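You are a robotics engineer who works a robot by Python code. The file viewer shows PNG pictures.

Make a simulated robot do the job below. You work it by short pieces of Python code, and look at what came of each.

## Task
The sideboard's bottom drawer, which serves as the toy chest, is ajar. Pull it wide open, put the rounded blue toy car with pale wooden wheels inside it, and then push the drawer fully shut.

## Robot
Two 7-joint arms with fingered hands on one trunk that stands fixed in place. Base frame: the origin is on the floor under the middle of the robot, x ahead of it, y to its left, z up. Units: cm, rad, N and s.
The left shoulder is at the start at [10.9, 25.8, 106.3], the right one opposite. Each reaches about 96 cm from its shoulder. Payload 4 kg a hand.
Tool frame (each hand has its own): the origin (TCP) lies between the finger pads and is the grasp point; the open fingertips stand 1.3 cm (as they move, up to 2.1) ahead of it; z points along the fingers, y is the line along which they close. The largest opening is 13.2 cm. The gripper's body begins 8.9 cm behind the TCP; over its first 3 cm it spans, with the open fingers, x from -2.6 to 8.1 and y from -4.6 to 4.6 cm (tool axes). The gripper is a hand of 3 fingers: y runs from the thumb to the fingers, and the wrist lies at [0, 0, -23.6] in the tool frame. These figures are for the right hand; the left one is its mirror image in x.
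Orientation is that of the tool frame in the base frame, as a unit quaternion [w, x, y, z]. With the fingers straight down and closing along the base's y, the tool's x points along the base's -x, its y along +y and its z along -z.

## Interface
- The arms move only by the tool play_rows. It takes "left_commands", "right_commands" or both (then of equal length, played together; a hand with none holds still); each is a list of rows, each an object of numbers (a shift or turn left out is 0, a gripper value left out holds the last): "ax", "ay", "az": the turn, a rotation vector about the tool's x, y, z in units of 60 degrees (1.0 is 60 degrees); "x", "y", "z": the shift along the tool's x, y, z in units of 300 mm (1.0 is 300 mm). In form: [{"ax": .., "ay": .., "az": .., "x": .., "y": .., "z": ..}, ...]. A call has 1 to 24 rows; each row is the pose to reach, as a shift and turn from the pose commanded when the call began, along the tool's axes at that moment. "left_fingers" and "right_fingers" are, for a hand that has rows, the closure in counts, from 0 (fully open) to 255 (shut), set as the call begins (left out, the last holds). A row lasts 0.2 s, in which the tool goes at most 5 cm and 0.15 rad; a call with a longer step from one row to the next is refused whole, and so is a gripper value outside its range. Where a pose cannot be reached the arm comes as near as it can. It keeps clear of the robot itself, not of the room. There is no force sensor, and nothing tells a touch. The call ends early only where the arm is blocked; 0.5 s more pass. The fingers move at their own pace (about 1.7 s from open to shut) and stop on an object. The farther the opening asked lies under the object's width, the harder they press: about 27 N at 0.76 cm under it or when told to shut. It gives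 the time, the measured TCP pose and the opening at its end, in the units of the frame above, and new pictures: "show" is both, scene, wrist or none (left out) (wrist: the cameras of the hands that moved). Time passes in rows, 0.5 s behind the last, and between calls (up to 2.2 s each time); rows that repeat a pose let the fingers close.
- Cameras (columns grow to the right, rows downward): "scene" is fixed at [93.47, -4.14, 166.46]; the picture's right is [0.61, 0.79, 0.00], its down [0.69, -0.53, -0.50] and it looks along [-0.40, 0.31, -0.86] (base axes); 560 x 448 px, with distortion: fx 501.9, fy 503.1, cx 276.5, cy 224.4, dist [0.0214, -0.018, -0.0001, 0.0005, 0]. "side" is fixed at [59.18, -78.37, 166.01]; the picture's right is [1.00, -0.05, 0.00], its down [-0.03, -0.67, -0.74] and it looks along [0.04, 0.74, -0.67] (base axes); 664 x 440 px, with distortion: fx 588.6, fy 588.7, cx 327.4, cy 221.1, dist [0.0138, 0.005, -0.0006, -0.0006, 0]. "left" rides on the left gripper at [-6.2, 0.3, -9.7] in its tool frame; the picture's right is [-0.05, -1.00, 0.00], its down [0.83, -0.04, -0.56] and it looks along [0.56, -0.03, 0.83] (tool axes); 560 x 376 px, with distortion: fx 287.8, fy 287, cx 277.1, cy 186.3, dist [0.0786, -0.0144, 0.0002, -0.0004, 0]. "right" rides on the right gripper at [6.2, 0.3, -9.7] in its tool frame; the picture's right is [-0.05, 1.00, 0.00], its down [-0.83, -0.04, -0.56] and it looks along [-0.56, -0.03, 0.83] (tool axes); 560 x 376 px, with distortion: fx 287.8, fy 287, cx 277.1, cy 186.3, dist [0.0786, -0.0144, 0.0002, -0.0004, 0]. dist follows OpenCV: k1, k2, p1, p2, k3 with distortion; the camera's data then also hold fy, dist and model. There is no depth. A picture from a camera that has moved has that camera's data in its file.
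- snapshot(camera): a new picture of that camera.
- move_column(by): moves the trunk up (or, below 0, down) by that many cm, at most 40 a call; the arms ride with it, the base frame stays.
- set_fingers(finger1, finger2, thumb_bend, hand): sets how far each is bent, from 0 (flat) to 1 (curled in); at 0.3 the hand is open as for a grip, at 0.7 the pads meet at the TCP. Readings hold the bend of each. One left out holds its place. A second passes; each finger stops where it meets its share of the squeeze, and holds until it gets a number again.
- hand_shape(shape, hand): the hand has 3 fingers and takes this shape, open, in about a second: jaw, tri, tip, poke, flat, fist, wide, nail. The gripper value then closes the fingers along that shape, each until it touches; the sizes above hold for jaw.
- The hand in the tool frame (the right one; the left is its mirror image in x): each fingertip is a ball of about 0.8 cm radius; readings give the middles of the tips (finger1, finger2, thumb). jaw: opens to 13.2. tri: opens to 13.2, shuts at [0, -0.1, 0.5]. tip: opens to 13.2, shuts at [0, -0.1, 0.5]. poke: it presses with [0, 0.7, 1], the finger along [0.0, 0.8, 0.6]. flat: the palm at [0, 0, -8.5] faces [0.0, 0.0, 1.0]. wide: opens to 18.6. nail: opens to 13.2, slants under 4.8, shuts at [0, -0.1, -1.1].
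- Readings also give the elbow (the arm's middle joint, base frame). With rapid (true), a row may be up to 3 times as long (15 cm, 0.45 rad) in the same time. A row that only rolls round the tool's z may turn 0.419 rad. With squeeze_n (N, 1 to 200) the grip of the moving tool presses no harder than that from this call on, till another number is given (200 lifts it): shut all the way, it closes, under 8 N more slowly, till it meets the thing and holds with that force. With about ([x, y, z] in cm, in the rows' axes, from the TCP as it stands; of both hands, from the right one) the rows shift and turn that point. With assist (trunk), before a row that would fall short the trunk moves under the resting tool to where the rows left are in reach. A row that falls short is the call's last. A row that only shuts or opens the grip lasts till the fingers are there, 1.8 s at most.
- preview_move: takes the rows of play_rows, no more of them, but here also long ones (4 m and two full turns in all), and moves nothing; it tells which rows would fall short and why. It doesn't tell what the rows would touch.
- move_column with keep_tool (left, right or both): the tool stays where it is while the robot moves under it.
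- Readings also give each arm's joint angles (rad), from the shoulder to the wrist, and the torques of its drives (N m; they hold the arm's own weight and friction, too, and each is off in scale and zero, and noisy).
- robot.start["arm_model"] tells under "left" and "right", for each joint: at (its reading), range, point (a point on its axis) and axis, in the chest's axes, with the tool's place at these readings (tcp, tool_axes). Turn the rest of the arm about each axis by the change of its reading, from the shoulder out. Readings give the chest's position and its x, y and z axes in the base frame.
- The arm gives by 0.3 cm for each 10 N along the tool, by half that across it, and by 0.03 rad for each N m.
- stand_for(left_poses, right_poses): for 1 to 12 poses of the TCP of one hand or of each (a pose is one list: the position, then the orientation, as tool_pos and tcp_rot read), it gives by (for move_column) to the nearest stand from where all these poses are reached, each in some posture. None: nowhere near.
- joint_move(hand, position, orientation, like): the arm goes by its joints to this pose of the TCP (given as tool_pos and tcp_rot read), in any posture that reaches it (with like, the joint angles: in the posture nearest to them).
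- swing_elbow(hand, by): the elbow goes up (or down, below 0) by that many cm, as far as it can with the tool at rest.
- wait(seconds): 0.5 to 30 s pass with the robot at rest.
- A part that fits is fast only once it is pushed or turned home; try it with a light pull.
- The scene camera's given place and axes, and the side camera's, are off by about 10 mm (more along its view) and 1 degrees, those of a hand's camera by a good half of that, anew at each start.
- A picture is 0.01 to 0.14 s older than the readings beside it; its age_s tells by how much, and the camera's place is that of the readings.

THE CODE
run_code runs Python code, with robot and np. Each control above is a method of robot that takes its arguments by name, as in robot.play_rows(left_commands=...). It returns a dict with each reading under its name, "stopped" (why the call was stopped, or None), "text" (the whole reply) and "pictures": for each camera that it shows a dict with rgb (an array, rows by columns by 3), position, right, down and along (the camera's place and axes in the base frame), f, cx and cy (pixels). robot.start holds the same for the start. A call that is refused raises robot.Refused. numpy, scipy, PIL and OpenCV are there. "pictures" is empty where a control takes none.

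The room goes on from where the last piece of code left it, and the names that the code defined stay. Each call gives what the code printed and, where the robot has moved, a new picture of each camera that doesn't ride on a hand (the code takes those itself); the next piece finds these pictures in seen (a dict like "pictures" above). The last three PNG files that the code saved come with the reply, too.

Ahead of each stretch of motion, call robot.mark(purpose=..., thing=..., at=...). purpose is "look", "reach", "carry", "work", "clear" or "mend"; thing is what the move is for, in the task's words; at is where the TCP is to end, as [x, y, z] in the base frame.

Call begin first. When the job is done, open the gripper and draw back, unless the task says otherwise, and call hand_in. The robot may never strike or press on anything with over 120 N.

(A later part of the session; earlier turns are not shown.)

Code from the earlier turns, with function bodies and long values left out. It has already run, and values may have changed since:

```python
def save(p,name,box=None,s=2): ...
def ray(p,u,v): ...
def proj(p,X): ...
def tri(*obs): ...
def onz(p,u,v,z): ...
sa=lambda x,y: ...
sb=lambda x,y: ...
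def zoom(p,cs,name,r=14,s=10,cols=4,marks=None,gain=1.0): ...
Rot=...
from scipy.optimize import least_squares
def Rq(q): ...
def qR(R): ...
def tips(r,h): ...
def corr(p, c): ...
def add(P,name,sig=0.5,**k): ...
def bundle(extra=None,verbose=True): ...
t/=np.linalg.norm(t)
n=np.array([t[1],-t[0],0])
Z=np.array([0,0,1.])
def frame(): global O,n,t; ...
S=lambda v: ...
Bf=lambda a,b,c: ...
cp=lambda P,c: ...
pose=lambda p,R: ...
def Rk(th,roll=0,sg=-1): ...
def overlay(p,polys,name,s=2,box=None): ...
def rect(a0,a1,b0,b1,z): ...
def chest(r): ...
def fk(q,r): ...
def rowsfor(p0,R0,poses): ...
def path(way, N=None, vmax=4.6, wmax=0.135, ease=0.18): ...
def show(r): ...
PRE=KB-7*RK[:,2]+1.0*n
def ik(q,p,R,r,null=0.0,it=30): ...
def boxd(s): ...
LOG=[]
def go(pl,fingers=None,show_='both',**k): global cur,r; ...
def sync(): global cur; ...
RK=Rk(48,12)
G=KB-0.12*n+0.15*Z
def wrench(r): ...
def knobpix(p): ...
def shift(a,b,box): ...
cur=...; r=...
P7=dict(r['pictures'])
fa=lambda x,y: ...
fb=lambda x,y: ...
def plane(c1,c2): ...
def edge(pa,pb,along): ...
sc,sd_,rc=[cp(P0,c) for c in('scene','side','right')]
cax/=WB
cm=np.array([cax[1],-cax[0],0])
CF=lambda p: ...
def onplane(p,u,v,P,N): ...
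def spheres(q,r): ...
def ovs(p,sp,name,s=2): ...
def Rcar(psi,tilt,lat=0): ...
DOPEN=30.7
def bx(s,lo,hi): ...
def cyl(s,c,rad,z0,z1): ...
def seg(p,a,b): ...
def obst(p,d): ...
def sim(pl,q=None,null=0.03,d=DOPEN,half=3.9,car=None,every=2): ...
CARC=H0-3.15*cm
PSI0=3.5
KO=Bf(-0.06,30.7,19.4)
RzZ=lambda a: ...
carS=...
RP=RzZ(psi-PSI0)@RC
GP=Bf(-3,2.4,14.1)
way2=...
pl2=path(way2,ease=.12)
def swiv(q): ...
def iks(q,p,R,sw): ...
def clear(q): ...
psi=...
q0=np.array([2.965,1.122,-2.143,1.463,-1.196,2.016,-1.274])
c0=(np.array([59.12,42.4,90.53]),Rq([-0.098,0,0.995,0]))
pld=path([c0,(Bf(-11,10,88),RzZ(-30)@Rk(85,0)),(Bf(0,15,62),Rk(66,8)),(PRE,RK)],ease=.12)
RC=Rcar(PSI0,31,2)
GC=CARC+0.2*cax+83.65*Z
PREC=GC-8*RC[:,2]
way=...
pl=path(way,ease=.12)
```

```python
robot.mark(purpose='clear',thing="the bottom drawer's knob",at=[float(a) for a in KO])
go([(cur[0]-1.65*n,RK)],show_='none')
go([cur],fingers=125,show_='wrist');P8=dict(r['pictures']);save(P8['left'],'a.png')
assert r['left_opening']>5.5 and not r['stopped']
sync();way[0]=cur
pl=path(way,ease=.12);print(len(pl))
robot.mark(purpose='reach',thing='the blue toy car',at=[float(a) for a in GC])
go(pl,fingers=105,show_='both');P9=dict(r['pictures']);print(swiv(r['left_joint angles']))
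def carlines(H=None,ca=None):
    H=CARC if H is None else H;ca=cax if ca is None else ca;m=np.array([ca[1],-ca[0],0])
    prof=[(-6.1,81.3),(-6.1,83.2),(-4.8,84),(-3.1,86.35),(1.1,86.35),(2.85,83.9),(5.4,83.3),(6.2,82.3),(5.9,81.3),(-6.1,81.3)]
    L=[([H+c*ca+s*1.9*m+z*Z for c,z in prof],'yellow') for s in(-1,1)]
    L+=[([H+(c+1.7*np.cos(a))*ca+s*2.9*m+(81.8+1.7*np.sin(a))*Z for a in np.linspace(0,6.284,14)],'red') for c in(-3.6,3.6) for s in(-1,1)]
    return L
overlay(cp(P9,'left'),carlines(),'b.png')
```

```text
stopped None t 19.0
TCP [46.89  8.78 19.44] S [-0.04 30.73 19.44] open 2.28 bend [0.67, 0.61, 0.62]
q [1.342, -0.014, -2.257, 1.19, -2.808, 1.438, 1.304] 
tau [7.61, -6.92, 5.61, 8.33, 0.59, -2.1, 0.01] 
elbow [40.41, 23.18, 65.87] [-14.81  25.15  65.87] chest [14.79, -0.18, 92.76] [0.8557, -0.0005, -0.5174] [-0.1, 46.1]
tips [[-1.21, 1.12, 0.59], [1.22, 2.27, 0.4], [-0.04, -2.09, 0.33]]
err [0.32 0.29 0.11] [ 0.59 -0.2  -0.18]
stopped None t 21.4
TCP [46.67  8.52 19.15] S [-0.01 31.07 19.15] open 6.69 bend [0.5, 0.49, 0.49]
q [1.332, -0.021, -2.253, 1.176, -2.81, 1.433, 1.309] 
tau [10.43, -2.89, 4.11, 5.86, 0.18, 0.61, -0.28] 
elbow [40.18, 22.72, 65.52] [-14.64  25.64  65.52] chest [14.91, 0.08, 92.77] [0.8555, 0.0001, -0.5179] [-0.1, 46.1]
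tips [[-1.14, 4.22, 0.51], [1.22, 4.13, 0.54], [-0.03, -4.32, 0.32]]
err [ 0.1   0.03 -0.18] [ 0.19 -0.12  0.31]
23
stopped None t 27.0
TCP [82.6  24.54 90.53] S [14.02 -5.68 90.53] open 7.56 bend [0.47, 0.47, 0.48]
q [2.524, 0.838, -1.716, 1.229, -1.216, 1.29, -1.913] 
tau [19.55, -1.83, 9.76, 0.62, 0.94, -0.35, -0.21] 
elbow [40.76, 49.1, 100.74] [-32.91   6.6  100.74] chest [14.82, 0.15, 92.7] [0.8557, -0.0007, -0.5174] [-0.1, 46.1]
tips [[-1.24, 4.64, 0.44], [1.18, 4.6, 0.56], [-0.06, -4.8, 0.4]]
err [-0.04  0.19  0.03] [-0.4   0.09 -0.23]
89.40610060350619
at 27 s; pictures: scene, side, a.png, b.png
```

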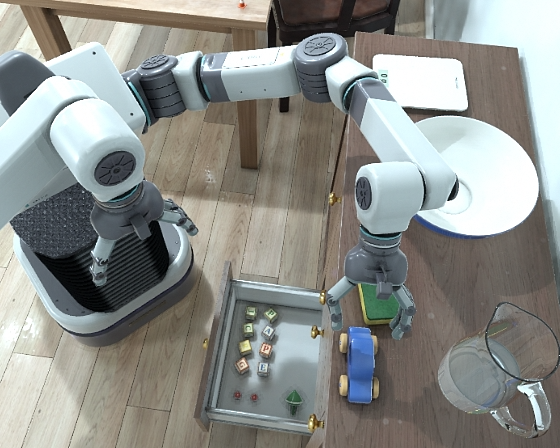

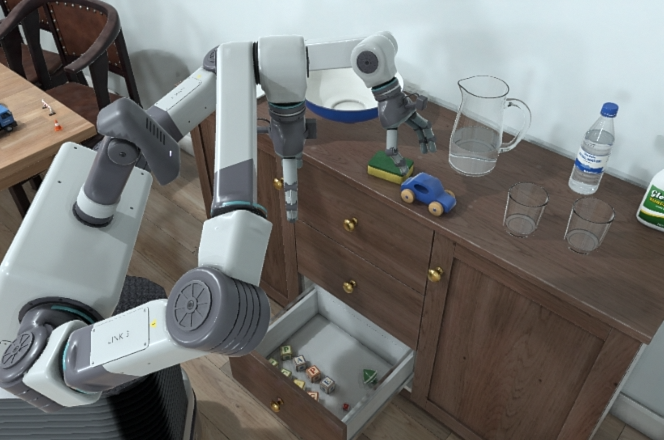

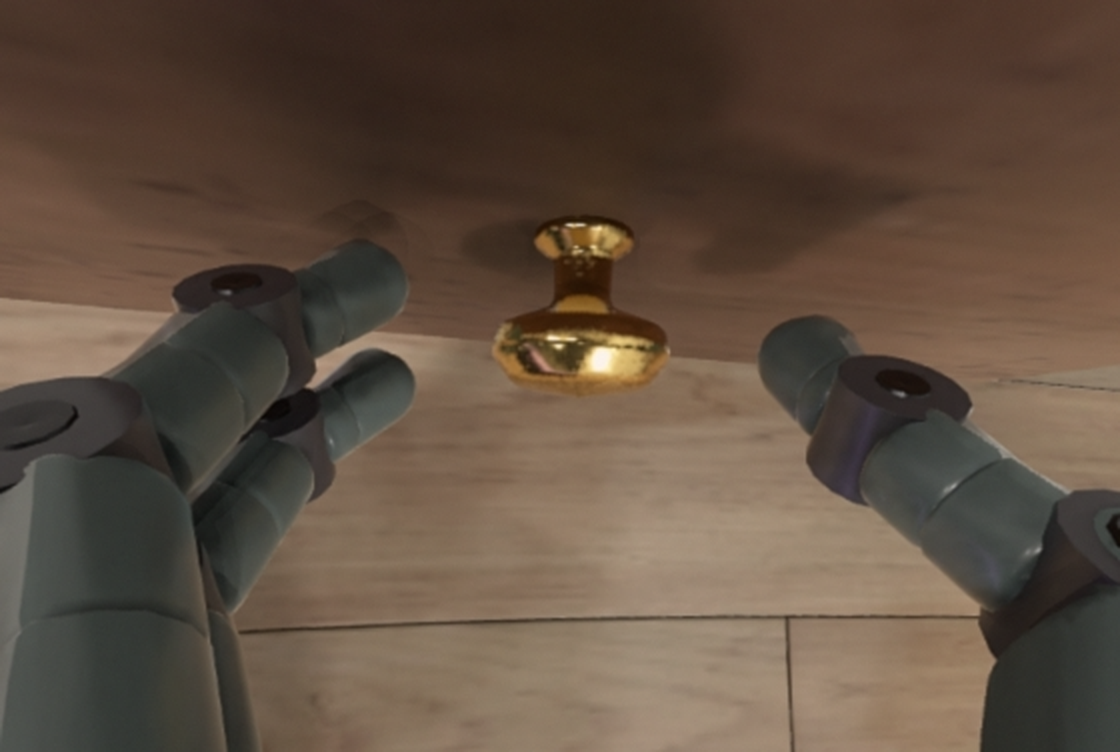

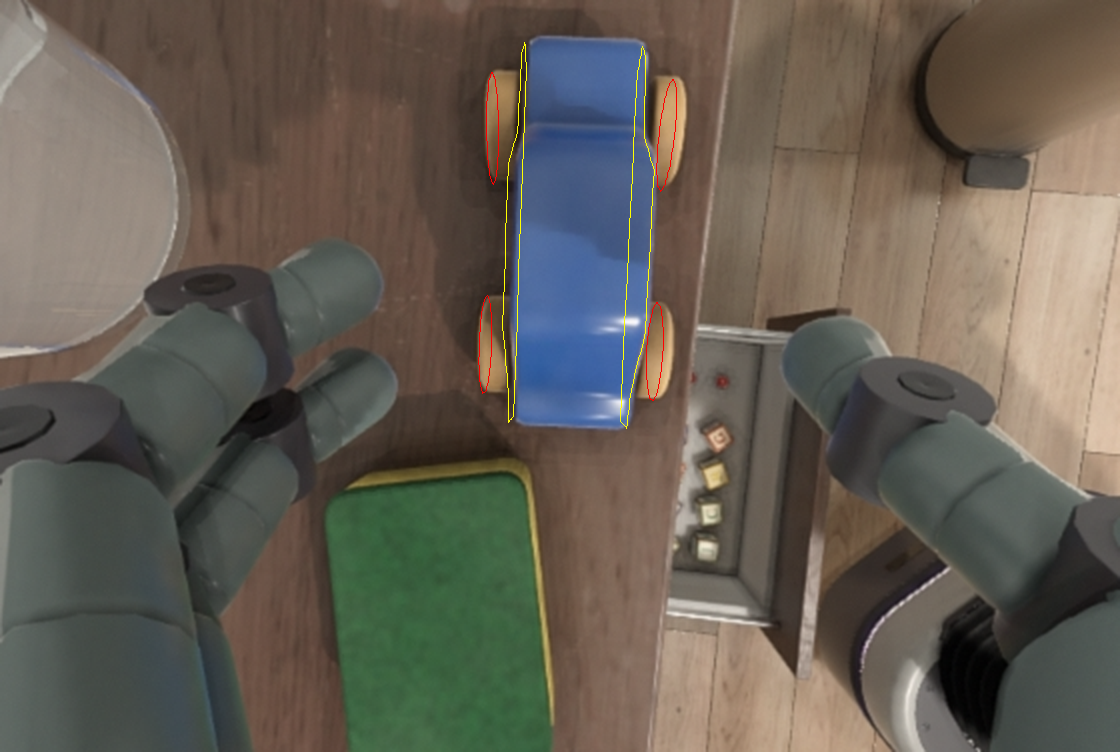

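```python
import functools
ik=functools.partial(ik,it=8) if not isinstance(ik,functools.partial) else ik
CARC=CARC+0.12*cm
GC=CARC+0.2*cax+83.65*Z
sync()
pl=path([cur,(GC,RC)],N=5,ease=.35)
qc=sim(pl,null=.02,every=4)
robot.mark(purpose='reach',thing='the blue toy car',at=[float(a) for a in GC])
go(pl,fingers=120,show_='wrist');P10=dict(r['pictures'])
assert np.linalg.norm(np.array(r['left_tool_pos'])-GC)<.45
go([cur],fingers=255,show_='wrist');P11=dict(r['pictures'])
overlay(cp(P11,'left'),carlines(),'a.png')
rg=r
```

```text
0 [14. -6. 90.] (9.3, 'fore', 'bowl') (5.7, 'finger', 'sponge') q [ 2.5   0.82 -1.71  1.21 -1.22  1.28 -1.93] e 0.00
4 [18. -6. 84.] (5.5, 'palm', 'sponge') (1.8, 'finger', 'top') q [ 2.38  0.76 -1.7   1.16 -1.27  1.18 -1.92] e 0.00
stopped None t 28.4
TCP [85.84 21.55 83.72] S [18.43 -5.86 83.72] open 6.9 bend [0.49, 0.49, 0.49]
q [2.407, 0.764, -1.724, 1.187, -1.257, 1.169, -1.909] 
tau [20.04, 0.08, 9.21, 0.64, 0.96, -0.44, -0.21] 
elbow [43.24, 46.94, 98.45] [-29.63   6.37  98.45] chest [14.84, 0.14, 92.7] [0.8556, -0.0006, -0.5176] [-0.1, 46.1]
tips [[-1.2, 4.28, 0.49], [1.24, 4.29, 0.53], [-0.02, -4.25, 0.36]]
err [ 0.04 -0.16  0.07] [-0.13 -0.13 -0.13]
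stopped None t 30.3
TCP [85.85 21.56 83.68] S [18.43 -5.88 83.68] open 3.38 bend [0.6, 0.6, 0.6]
q [2.407, 0.764, -1.724, 1.189, -1.257, 1.168, -1.909] 
tau [20.16, -0.75, 9.82, 0.88, 1.13, -0.51, -0.23] 
elbow [43.24, 46.94, 98.45] [-29.63   6.37  98.45] chest [14.86, 0.14, 92.69] [0.8555, -0.0006, -0.5179] [-0.1, 46.1]
tips [[-1.15, 2.48, 0.54], [1.14, 2.4, 0.52], [0.05, -2.47, 0.41]]
err [ 0.05 -0.15  0.03] [-0.13 -0.13 -0.13]
at 30 s; pictures: scene, side, a.png
```

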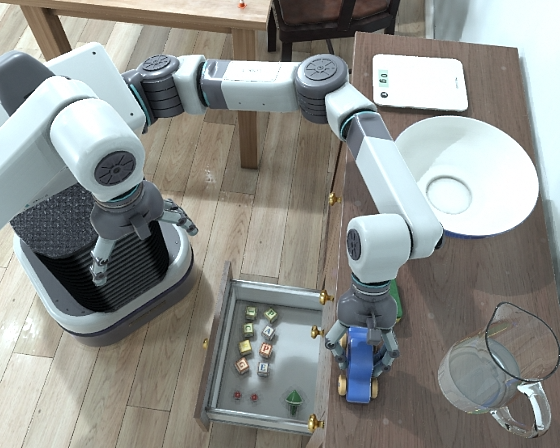

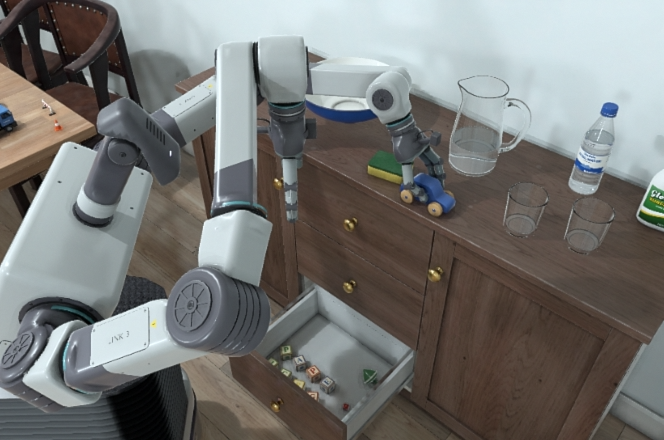

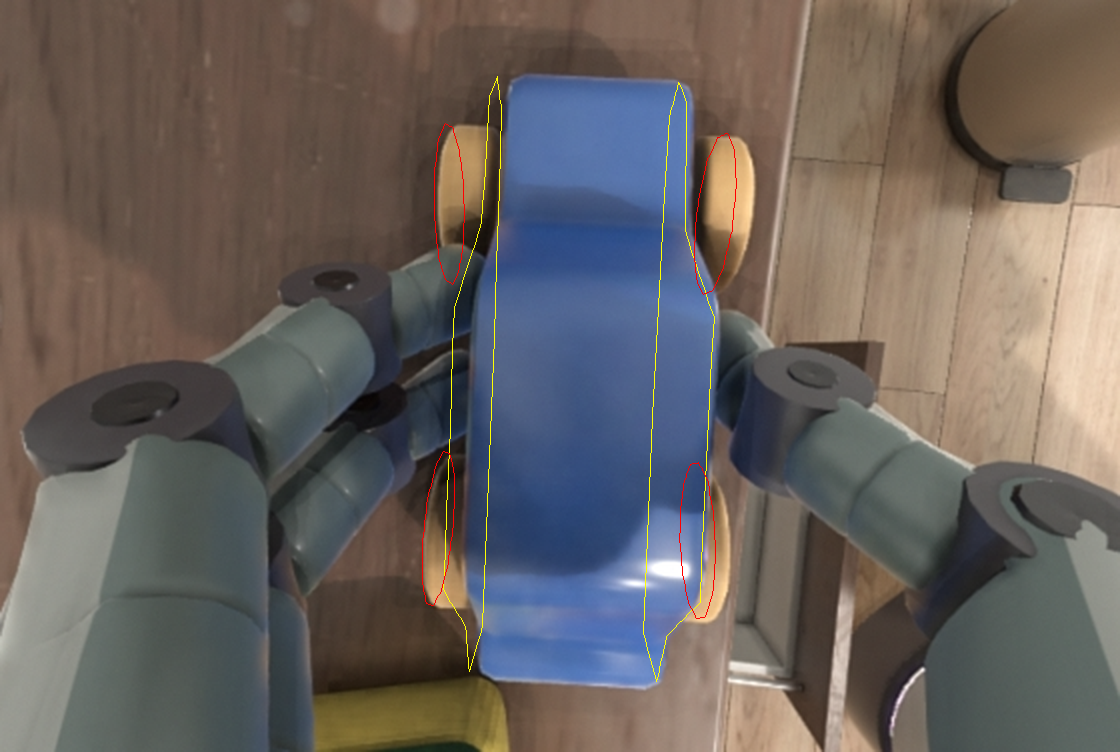

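```python
sync();GCm,RCm=cur
carS=[(RCm.T@(CARC+c*cax+m*cm+z*Z-GCm),rad) for c,m,z,rad in [(3.6,2,81.8,1.8),(3.6,-2,81.8,1.8),(-3.6,2,81.8,1.8),(-3.6,-2,81.8,1.8),(4.8,0,82.4,1.9),(-4.8,0,82.5,1.9)]]
psi=62
RP=Rcar(psi,31,1)
GP=Bf(-2,2.0,10.5+3.6)
A1=GP+6*Z+1.6*n-0.8*t
way2=[cur,(GCm+3.5*Z+0.6*n+.3*t,RCm),(Bf(16,4,87.5),Rcar(8,31,2)),(Bf(12,12,76),Rcar(34,31,1)),(Bf(11,22,56),Rcar(68,31,0)),(Bf(4,15,33),Rcar(68,31,0)),(A1,RP)]
pl2=path(way2,ease=.12);print(len(pl2))
qq=sim(pl2,half=2.5,car=carS,null=.02,every=1);print(swiv(qq));qq=sim(path([way2[-1],(GP,RP)],N=3),qq,car=carS,every=1,null=.02);print(swiv(qq))
print(robot.preview_move(left_commands=rowsfor(*cur,pl2[:23]+[(GP,RP)]))['text'])
```

```text
24
0 [19. -6. 85.] (6.5, 'palm', 'sponge') (0.9, 'car', 'top') q [ 2.4   0.75 -1.71  1.15 -1.25  1.18 -1.93] e 0.00
1 [19. -5. 87.] (8.1, 'fore', 'bowl') (2.4, 'car', 'sponge') q [ 2.43  0.73 -1.69  1.13 -1.25  1.23 -1.91] e 0.00
2 [18. -1. 87.] (9.2, 'fore', 'bowl') (2.9, 'car', 'sponge') q [ 2.46  0.78 -1.7   1.3  -1.29  1.22 -1.76] e 0.00
3 [16.  3. 87.] (10.7, 'fore', 'bowl') (4.0, 'car', 'top') q [ 2.51  0.83 -1.7   1.48 -1.35  1.21 -1.59] e 0.00
4 [15.  7. 86.] (7.7, 'wrist', 'rhand') (4.8, 'car', 'top') q [ 2.54  0.87 -1.72  1.65 -1.43  1.2  -1.33] e 0.00
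5 [13.  9. 83.] (4.3, 'wrist', 'rhand') (5.2, 'car', 'top') q [ 2.55  0.89 -1.76  1.79 -1.55  1.19 -1.07] e 0.00
6 [12. 11. 79.] (2.1, 'wrist', 'rhand') (6.7, 'car', 'top') q [ 2.53  0.88 -1.8   1.89 -1.66  1.19 -0.81] e 0.00
7 [12. 13. 75.] (1.9, 'wrist', 'rhand') (9.3, 'finger', 'top') q [ 2.5   0.83 -1.83  1.96 -1.78  1.21 -0.54] e 0.00
8 [12. 15. 72.] (2.8, 'fork', 'rhand') (11.8, 'car', 'cab') q [ 2.46  0.75 -1.85  2.   -1.88  1.26 -0.28] e 0.00
9 [12. 17. 68.] (4.2, 'fork', 'rhand') (14.0, 'car', 'cab') q [ 2.41  0.66 -1.86  2.01 -1.95  1.33 -0.04] e 0.00
10 [11. 19. 65.] (6.1, 'fork', 'rhand') (16.0, 'finger', 'knob') q [ 2.34  0.55 -1.88  2.   -2.02  1.4   0.19] e 0.00
11 [11. 21. 60.] (8.5, 'fork', 'rhand') (17.7, 'car', 'cab') q [ 2.26  0.46 -1.9   1.96 -2.07  1.45  0.37] e 0.00
12 [11. 22. 56.] (7.5, 'elbow', 'top') (18.5, 'car', 'cab') q [ 2.18  0.41 -1.94  1.92 -2.14  1.45  0.46] e 0.00
13 [10. 22. 52.] (6.1, 'elbow', 'top') (17.2, 'car', 'front') q [ 2.11  0.4  -1.99  1.88 -2.22  1.4   0.49] e 0.00
14 [ 9. 21. 47.] (4.9, 'elbow', 'top') (13.0, 'car', 'front') q [ 2.04  0.4  -2.03  1.85 -2.3   1.35  0.52] e 0.00
15 [ 8. 19. 43.] (4.1, 'elbow', 'top') (9.1, 'car', 'front') q [ 1.98  0.42 -2.08  1.8  -2.38  1.29  0.53] e 0.00
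16 [ 6. 18. 39.] (3.8, 'elbow', 'top') (6.0, 'car', 'front') q [ 1.92  0.44 -2.11  1.75 -2.46  1.23  0.54] e 0.00
17 [ 5. 16. 35.] (3.8, 'elbow', 'top') (4.6, 'car', 'front') q [ 1.85  0.45 -2.14  1.68 -2.52  1.16  0.55] e 0.00
18 [ 3. 14. 31.] (4.2, 'elbow', 'top') (5.6, 'car', 'front') q [ 1.79  0.47 -2.16  1.6  -2.58  1.08  0.55] e 0.00
19 [ 2. 12. 28.] (4.4, 'elbow', 'top') (8.0, 'car', 'front') q [ 1.73  0.49 -2.18  1.51 -2.63  0.99  0.53] e 0.00
20 [ 0.  9. 25.] (4.6, 'elbow', 'top') (6.5, 'car', 'blocks') q [ 1.68  0.5  -2.19  1.41 -2.68  0.88  0.5 ] e 0.00
21 [-1.  6. 22.] (4.9, 'fore', 'knob') (4.0, 'car', 'blocks') q [ 1.64  0.51 -2.2   1.3  -2.71  0.77  0.47] e 0.00
22 [-2.  4. 21.] (4.3, 'fore', 'knob') (2.8, 'car', 'blocks') q [ 1.61  0.51 -2.2   1.23 -2.72  0.7   0.44] e 0.00
23 [-3.  4. 20.] (3.8, 'cam', 'cab') (2.6, 'car', 'blocks') q [ 1.59  0.52 -2.19  1.19 -2.73  0.67  0.43] e 0.00
50.6173259885029
0 [-3.  3. 18.] (3.4, 'cam', 'cab') (1.7, 'car', 'blocks') q [ 1.54  0.48 -2.17  1.09 -2.73  0.63  0.41] e 0.00
1 [-2.  2. 16.] (3.5, 'cam', 'cab') (1.6, 'car', 'blocks') q [ 1.48  0.42 -2.15  0.94 -2.71  0.56  0.38] e 0.00
2 [-2.  2. 14.] (4.3, 'cam', 'cab') (2.1, 'car', 'blocks') q [ 1.43  0.36 -2.13  0.8  -2.68  0.49  0.34] e 0.00
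46.13206973294877
every row is in reach
left fingertips at the last pose, as now bent (base frame): [[66.4, 33.7, 14.4], [64.4, 33.0, 13.2], [66.8, 28.6, 13.8]]
at 30 s; pictures: scene, side
```

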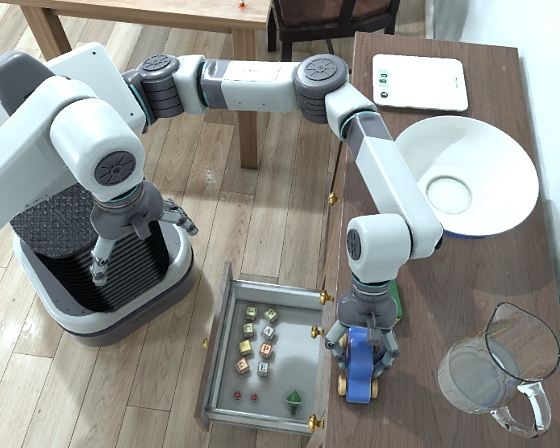

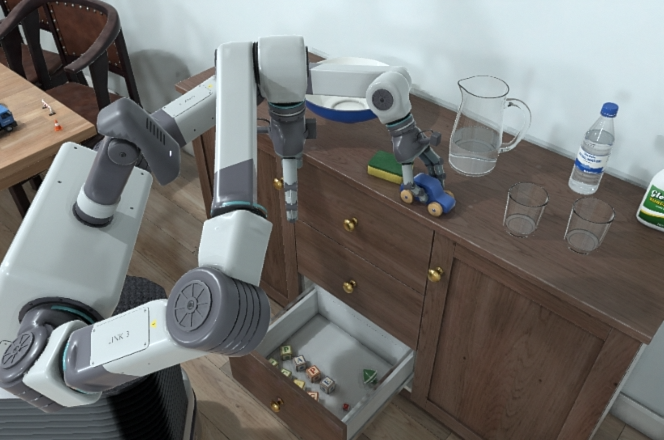

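```python
way2=[cur,(GCm+3.5*Z+0.6*n+.3*t,RCm),(Bf(14.5,3.5,87.3),Rcar(6,31,2)),(Bf(9.5,10.5,75),Rcar(24,31,1)),(Bf(10,21,55),Rcar(64,31,0)),(Bf(4,15,33),Rcar(68,31,0)),(A1,RP)]
pl2=path(way2,N=24,ease=.12)
st=[np.linalg.norm(a[0]-b[0]) for a,b in zip([cur]+pl2[:-1],pl2)];wt=[Rot.from_matrix(a[1].T@b[1]).magnitude() for a,b in zip([cur]+pl2[:-1],pl2)];print(max(st),max(wt))
q=np.array(r['left_joint angles']);mins=[]
for p,R in pl2:
    q,e=ik(q,p,R,r,.02);mins.append(clear(q))
print(sorted(mins)[:5]);sim(pl2[:9],half=2.5,car=carS,null=.02,every=1)
pv=robot.preview_move(left_commands=rowsfor(*cur,pl2))['text'];print(pv)
if min(mins)[0]>3.2 and 'every row' in pv and max(st)<5 and max(wt)<.15:
    robot.mark(purpose='carry',thing='the blue toy car',at=[float(a) for a in GP])
    go(pl2,show_='both');P12=dict(r['pictures']);save(P12['left'],'a.png');save(P12['scene'],'b.png',(180,240,380,448),5)
    P12['side']=robot.snapshot(camera='side')['pictures']['side'];save(P12['side'],'c.png',(220,250,450,440),5)
```

```text
4.5482439538946995 0.1334780574661378
[(3.3, 'elbow', 'top'), (3.3, 'fore', 'knob'), (3.5, 'elbow', 'top'), (3.5, 'fore', 'knob'), (3.6, 'elbow', 'top')]
0 [19. -6. 85.] (6.5, 'palm', 'sponge') (0.9, 'car', 'top') q [ 2.4   0.74 -1.71  1.15 -1.25  1.18 -1.93] e 0.00
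1 [19. -5. 87.] (8.1, 'fore', 'bowl') (2.4, 'car', 'sponge') q [ 2.43  0.73 -1.69  1.13 -1.25  1.23 -1.91] e 0.00
2 [17. -1. 87.] (9.0, 'fore', 'bowl') (2.3, 'car', 'sponge') q [ 2.46  0.8  -1.7   1.31 -1.29  1.22 -1.78] e 0.00
3 [15.  3. 87.] (10.1, 'fore', 'bowl') (3.7, 'car', 'top') q [ 2.5   0.87 -1.69  1.5  -1.34  1.22 -1.63] e 0.00
4 [13.  6. 86.] (9.6, 'wrist', 'rhand') (4.0, 'car', 'top') q [ 2.52  0.94 -1.71  1.68 -1.4   1.21 -1.45] e 0.00
5 [11.  8. 82.] (7.7, 'wrist', 'rhand') (4.3, 'car', 'top') q [ 2.5   0.99 -1.74  1.82 -1.51  1.17 -1.27] e 0.00
6 [10.  9. 78.] (6.6, 'wrist', 'rhand') (5.4, 'finger', 'top') q [ 2.48  1.01 -1.77  1.93 -1.62  1.14 -1.06] e 0.00
7 [10. 11. 74.] (6.2, 'wrist', 'rhand') (7.4, 'finger', 'top') q [ 2.44  0.98 -1.8   2.01 -1.76  1.13 -0.81] e 0.00
8 [10. 13. 70.] (6.9, 'wrist', 'rhand') (10.5, 'finger', 'top') q [ 2.4   0.91 -1.82  2.06 -1.89  1.17 -0.53] e 0.00
every row is in reach
left fingertips at the last pose, as now bent (base frame): [[64.7, 33.1, 20.4], [62.7, 32.4, 19.2], [65.1, 28.0, 19.8]]
stopped None t 36.1
TCP [63.99 30.23 20.06] S [-3.15  3.48 20.06] open 3.35 bend [0.6, 0.6, 0.6]
q [1.637, 0.492, -2.274, 1.213, -2.726, 0.677, 0.497] 
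tau [16.48, 4.77, 4.78, 2.82, 0.1, 0.32, -0.34] 
elbow [44.66, 39.86, 75.11] [-23.62  10.36  75.11] chest [14.8, 0.12, 92.73] [0.856, -0.0005, -0.5169] [-0.1, 46.1]
tips [[-1.2, 2.43, 0.56], [1.14, 2.4, 0.52], [0.0, -2.51, 0.32]]
err [-0.16  0.33 -0.04] [ 0.41 -0.17  0.04]
at 36 s; pictures: scene, side, a.png, b.png, c.png
```

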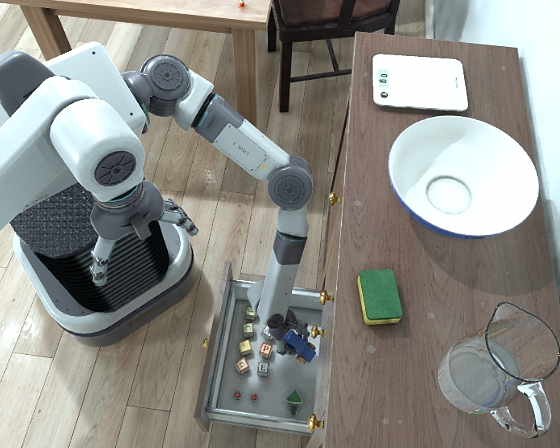

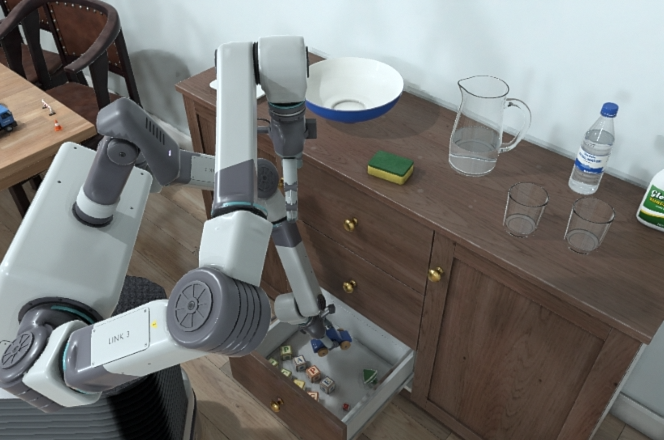

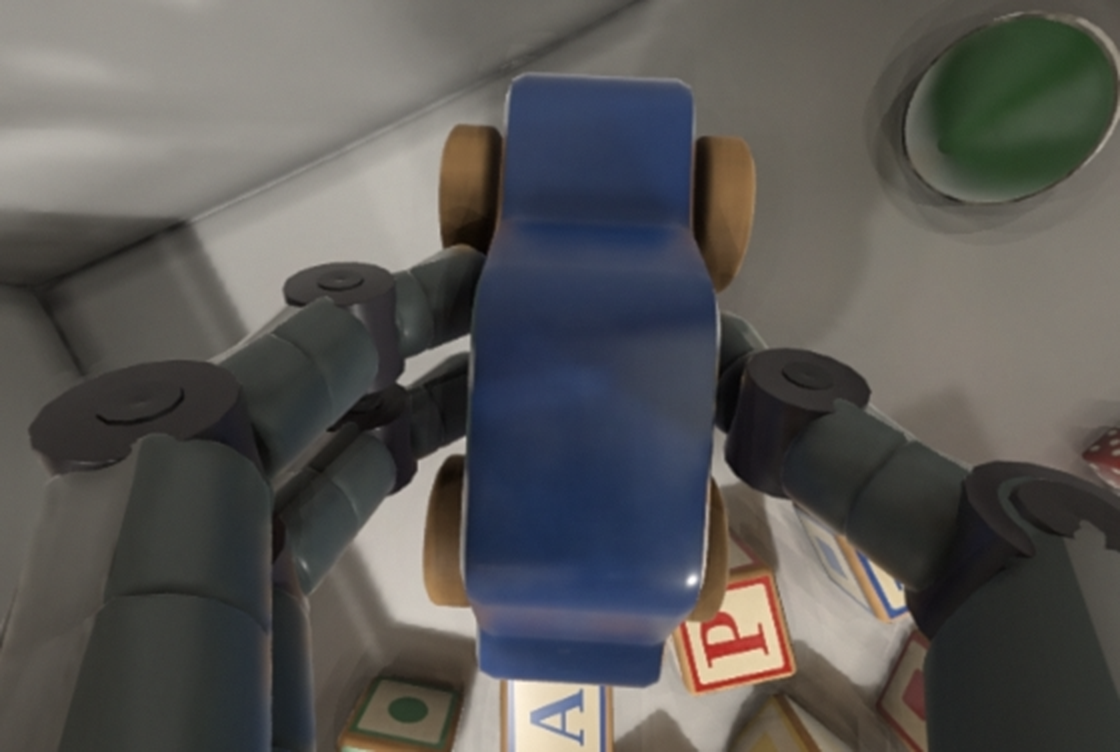

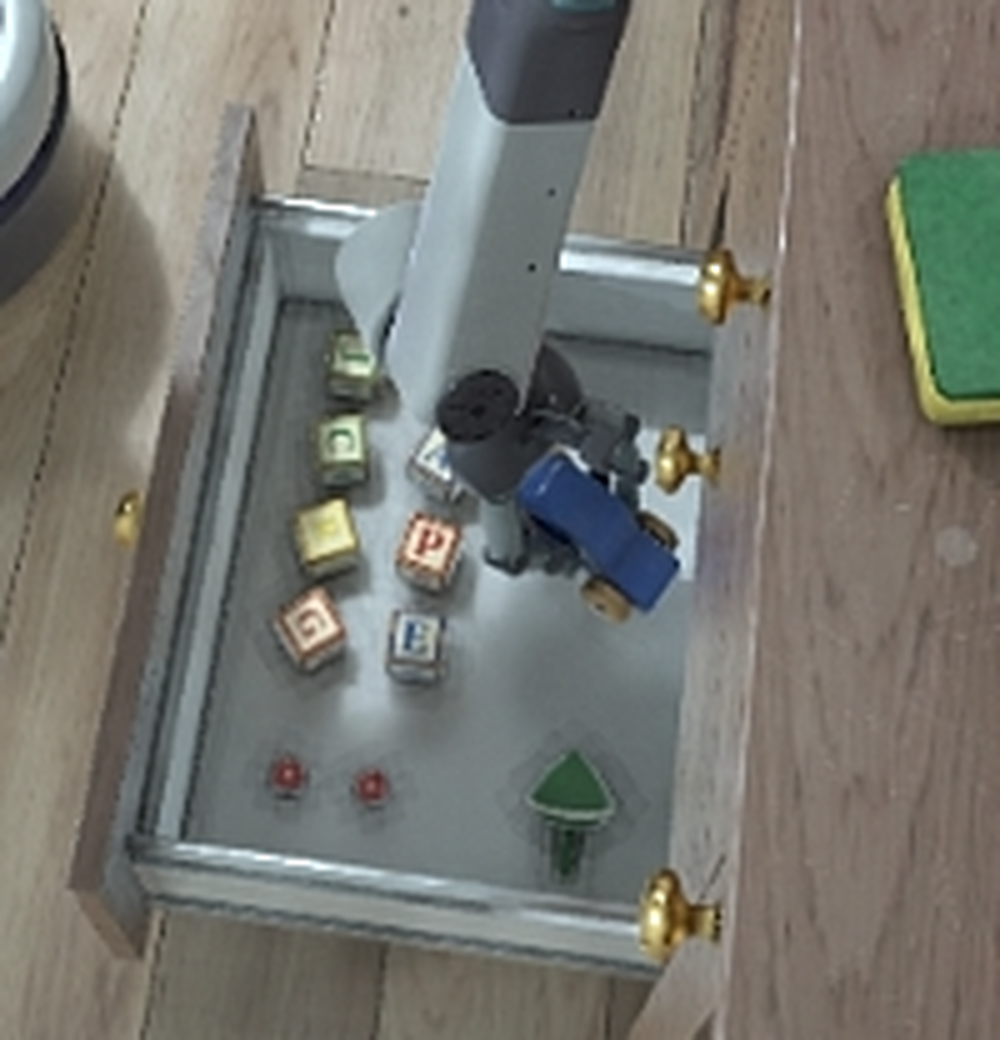

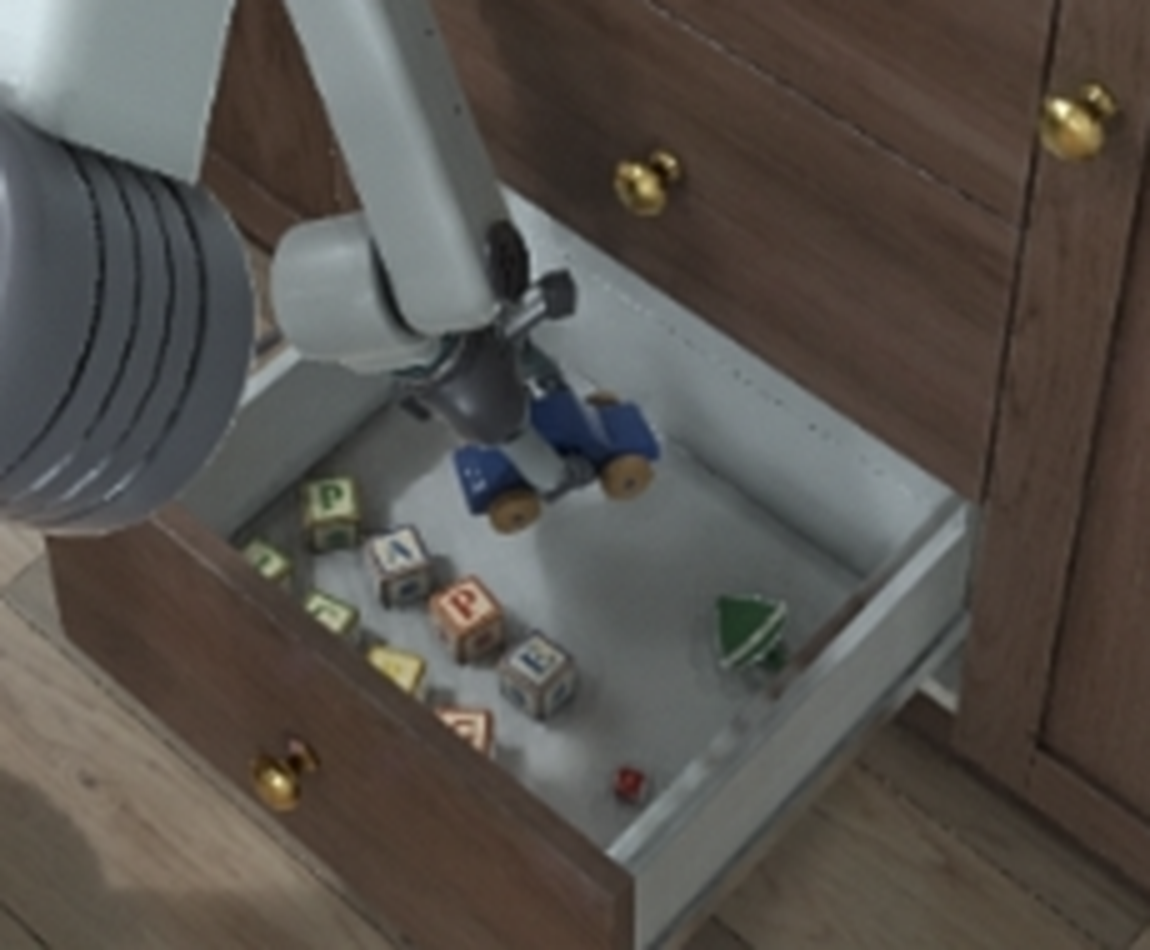

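```python
l12=cp(P12,'left');fl=lambda x,y:(l12,x/2-.5,y/2-.5)
p,e=tri(fl(38,291),fb(491,317));print('floor corner',S(p),e)
p,e=tri(fl(735,630),fa(429,541),fb(466,601));print('P top',S(p),e);zt=p[2]
cs=[onz(*fl(x,y),zt) for x,y in[(773,569),(797,675),(691,694)]];print('block edge',np.linalg.norm(cs[0]-cs[1]),np.linalg.norm(cs[1]-cs[2]),[S(c) for c in cs])
print('back floor edge',edge(plane(fl(190,222),fl(645,0)),plane(fb(491,317),fb(860,580)),t))
# block height from the side camera: near vertical edge of the red P and of E
save(P7['side'],'a.png',(295,350,345,400),20)
# table height relative to the grip
l9=cp(P9,'left');l11=cp(P11,'left')
print('table spot',*[ (S(a) if i==0 else a) for i,a in enumerate(tri((l11,398/2-.5,10/2-.5),(sc,240+641/4-.5,170+1007/4-.5)))])
print('table spot',*[ (S(a) if i==0 else a) for i,a in enumerate(tri((l11,398/2-.5,10/2-.5),(sc,240+583/4-.5,170+1006/4-.5)))])
print('table spot',*[ (S(a) if i==0 else a) for i,a in enumerate(tri((l11,297/2-.5,13/2-.5),(sc,240+641/4-.5,170+1007/4-.5),(sd_,240+938/4-.5,130+284/4-.5)))])
```

```text
floor corner [-18.49  -6.39  10.43] [0.0, 0.0]
P top [-2.38 12.84 14.37] [0.22, 0.14, 0.09]
block edge 3.1392827385870667 3.117791023879941 [array([-0.43, 11.55, 14.37]), array([-1.15, 14.6 , 14.37]), array([-4.17, 13.84, 14.37])]
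back floor edge [-0.   -6.65 10.  ]
table spot [ 26.29 -12.31  80.29] [1.24, 1.24]
table spot [ 26.34 -11.13  80.18] [0.07, 0.07]
table spot [ 25.97 -13.5   80.12] [0.06, 0.12, 0.14]
at 36 s; pictures: a.png
```

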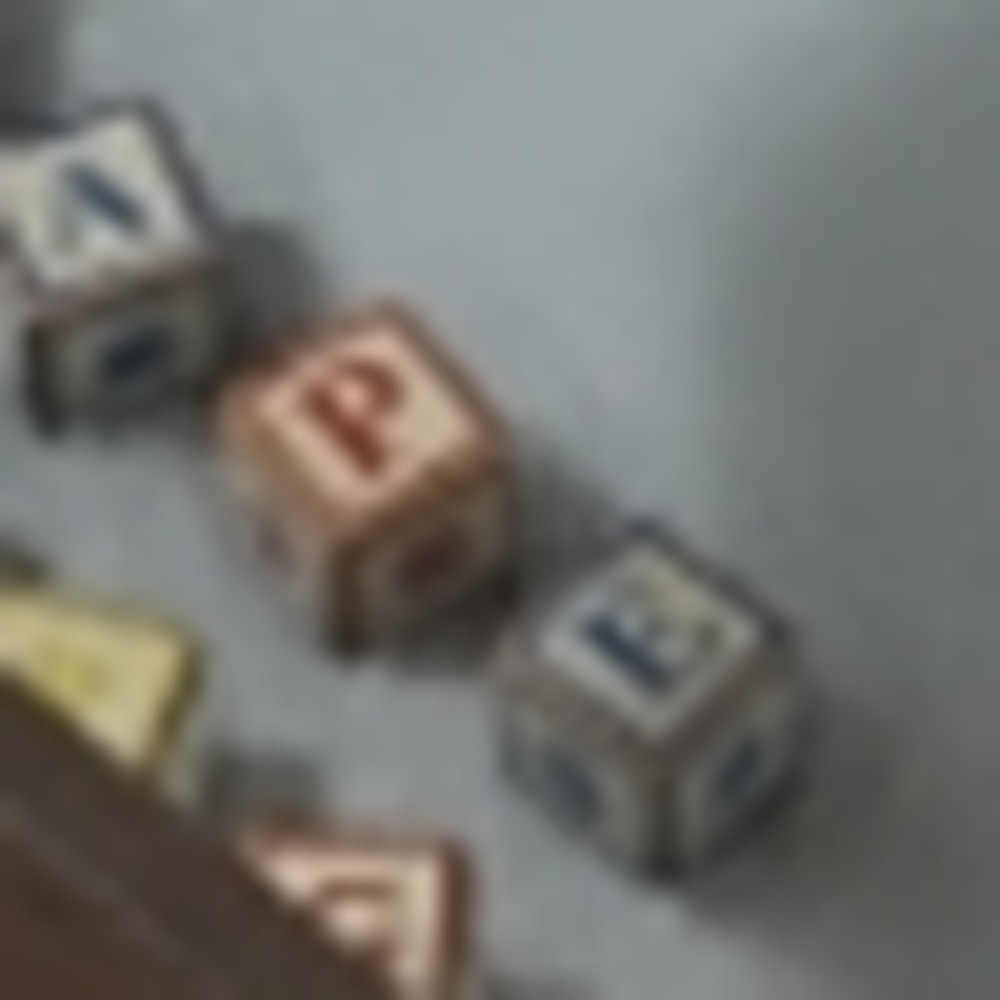

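```python
sync();r12=r
GP=Bf(-2,2.0,13.95)
robot.mark(purpose='carry',thing='the blue toy car',at=[float(a) for a in GP])
go(path([cur,(GP+3.8*Z+0.2*n,RP),(GP,RP)],N=7,ease=.4),show_='both');P13=dict(r['pictures']);save(P13['left'],'a.png')
print('car shift in hand px',shift(P12['left'],P13['left'],(250,45,345,340)))
print(np.array(r['left_joint torques'])-r12['left_joint torques'])
save(robot.snapshot(camera='side')['pictures']['side'],'b.png',(280,300,400,410),9)
```

```text
stopped None t 37.7
TCP [65.99 30.44 14.11] S [-1.88  1.91 14.11] open 3.35 bend [0.6, 0.61, 0.6]
q [1.468, 0.337, -2.238, 0.805, -2.641, 0.482, 0.401] 
tau [15.05, 4.09, 3.06, 0.94, 0.06, 0.27, -0.22] 
elbow [42.84, 34.59, 69.96] [-21.17  15.37  69.96] chest [14.79, 0.1, 92.73] [0.8561, -0.0004, -0.5169] [-0.1, 46.1]
tips [[-1.2, 2.43, 0.56], [1.14, 2.4, 0.52], [0.0, -2.51, 0.32]]
err [ 0.15 -0.02  0.16] [-0.03  0.36  0.07]
car shift in hand px [0.25 1.  ]
[-1.43 -0.68 -1.72 -1.88 -0.04 -0.05  0.12]
at 38 s; pictures: scene, side, a.png, b.png
```

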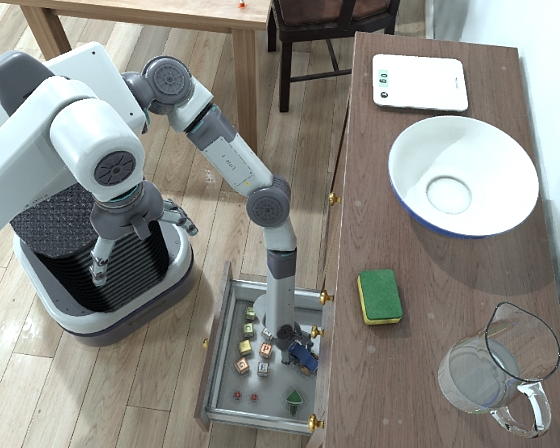

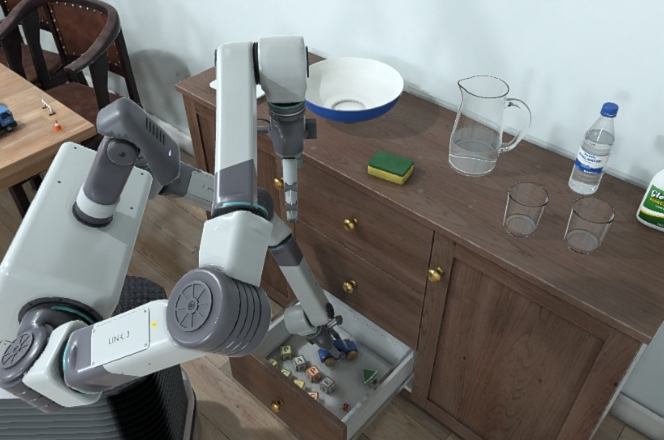

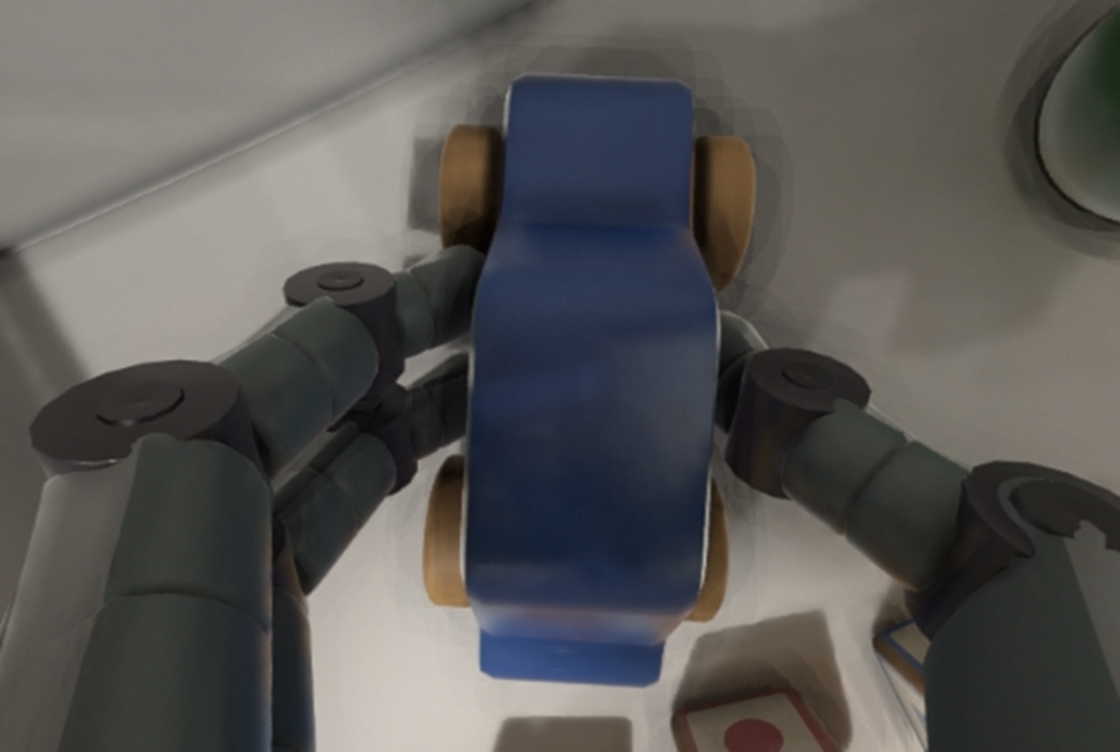

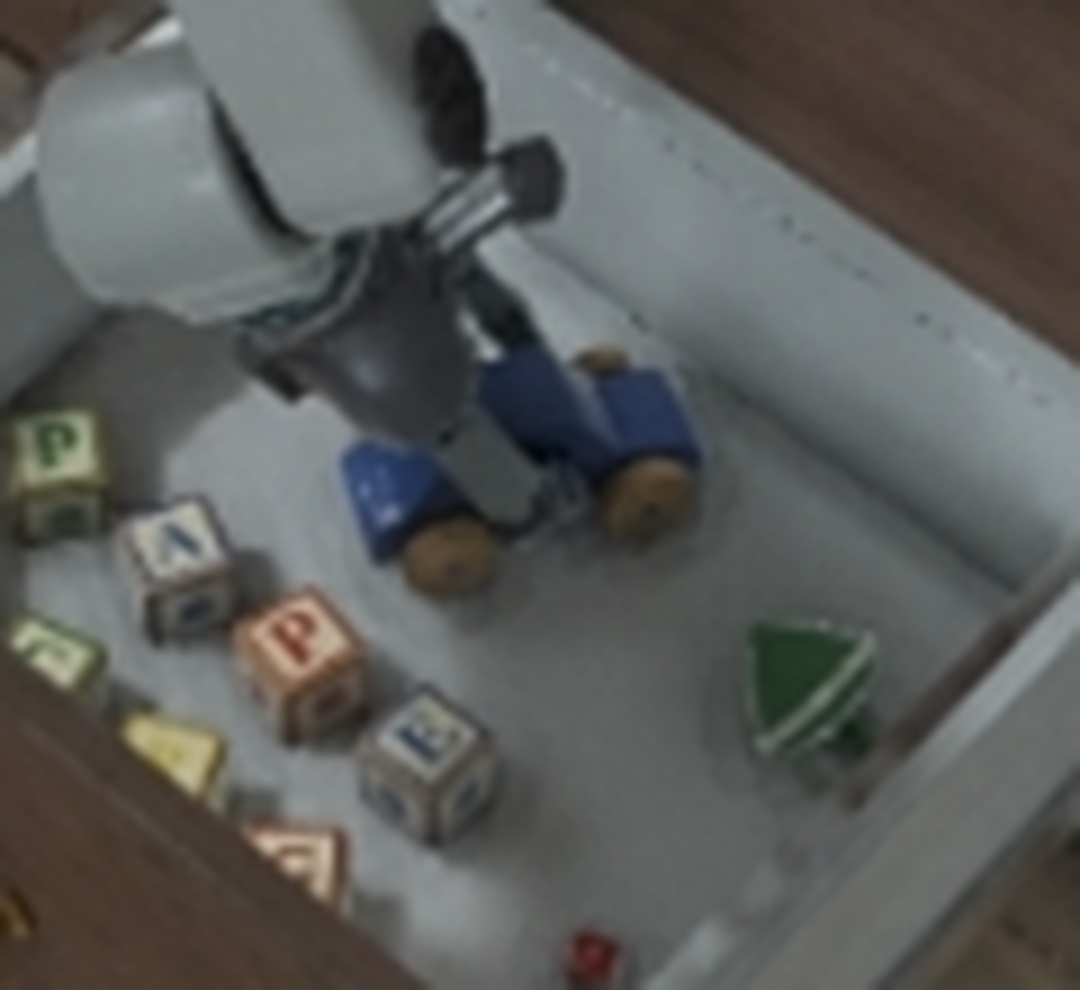

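```python
l13=cp(P13,'left');fm=lambda x,y:(l13,x/2-.5,y/2-.5)
print('back floor edge',edge(plane(fl(190,222),fl(645,0)),plane(fm(10,250),fm(535,3)),t))
print('shadow corner',*[(S(a) if i==0 else a) for i,a in enumerate(tri(fl(188,222),fm(14,249)))])
print('P bottom corner',*[(S(a) if i==0 else a) for i,a in enumerate(tri(fm(790,689),fl(730,533)))])
for z in (10,10.5,11): print(z,S(onz(*fm(790,689),z)),S(onz(*fm(675,714),z)))
save(P13['left'],'a.png',(300,280,480,376),6)
```

```text
back floor edge [-0.   -6.58 10.13]
shadow corner [-12.87  -6.31  10.64] [0.04, 0.04]
P bottom corner [-0.65 11.5  10.97] [0.01, 0.01]
10 [-0.55 12.2  10.  ] [-3.59 11.55 10.  ]
10.5 [-0.6  11.84 10.5 ] [-3.55 11.21 10.5 ]
11 [-0.66 11.48 11.  ] [-3.5  10.87 11.  ]
at 38 s; pictures: a.png
```

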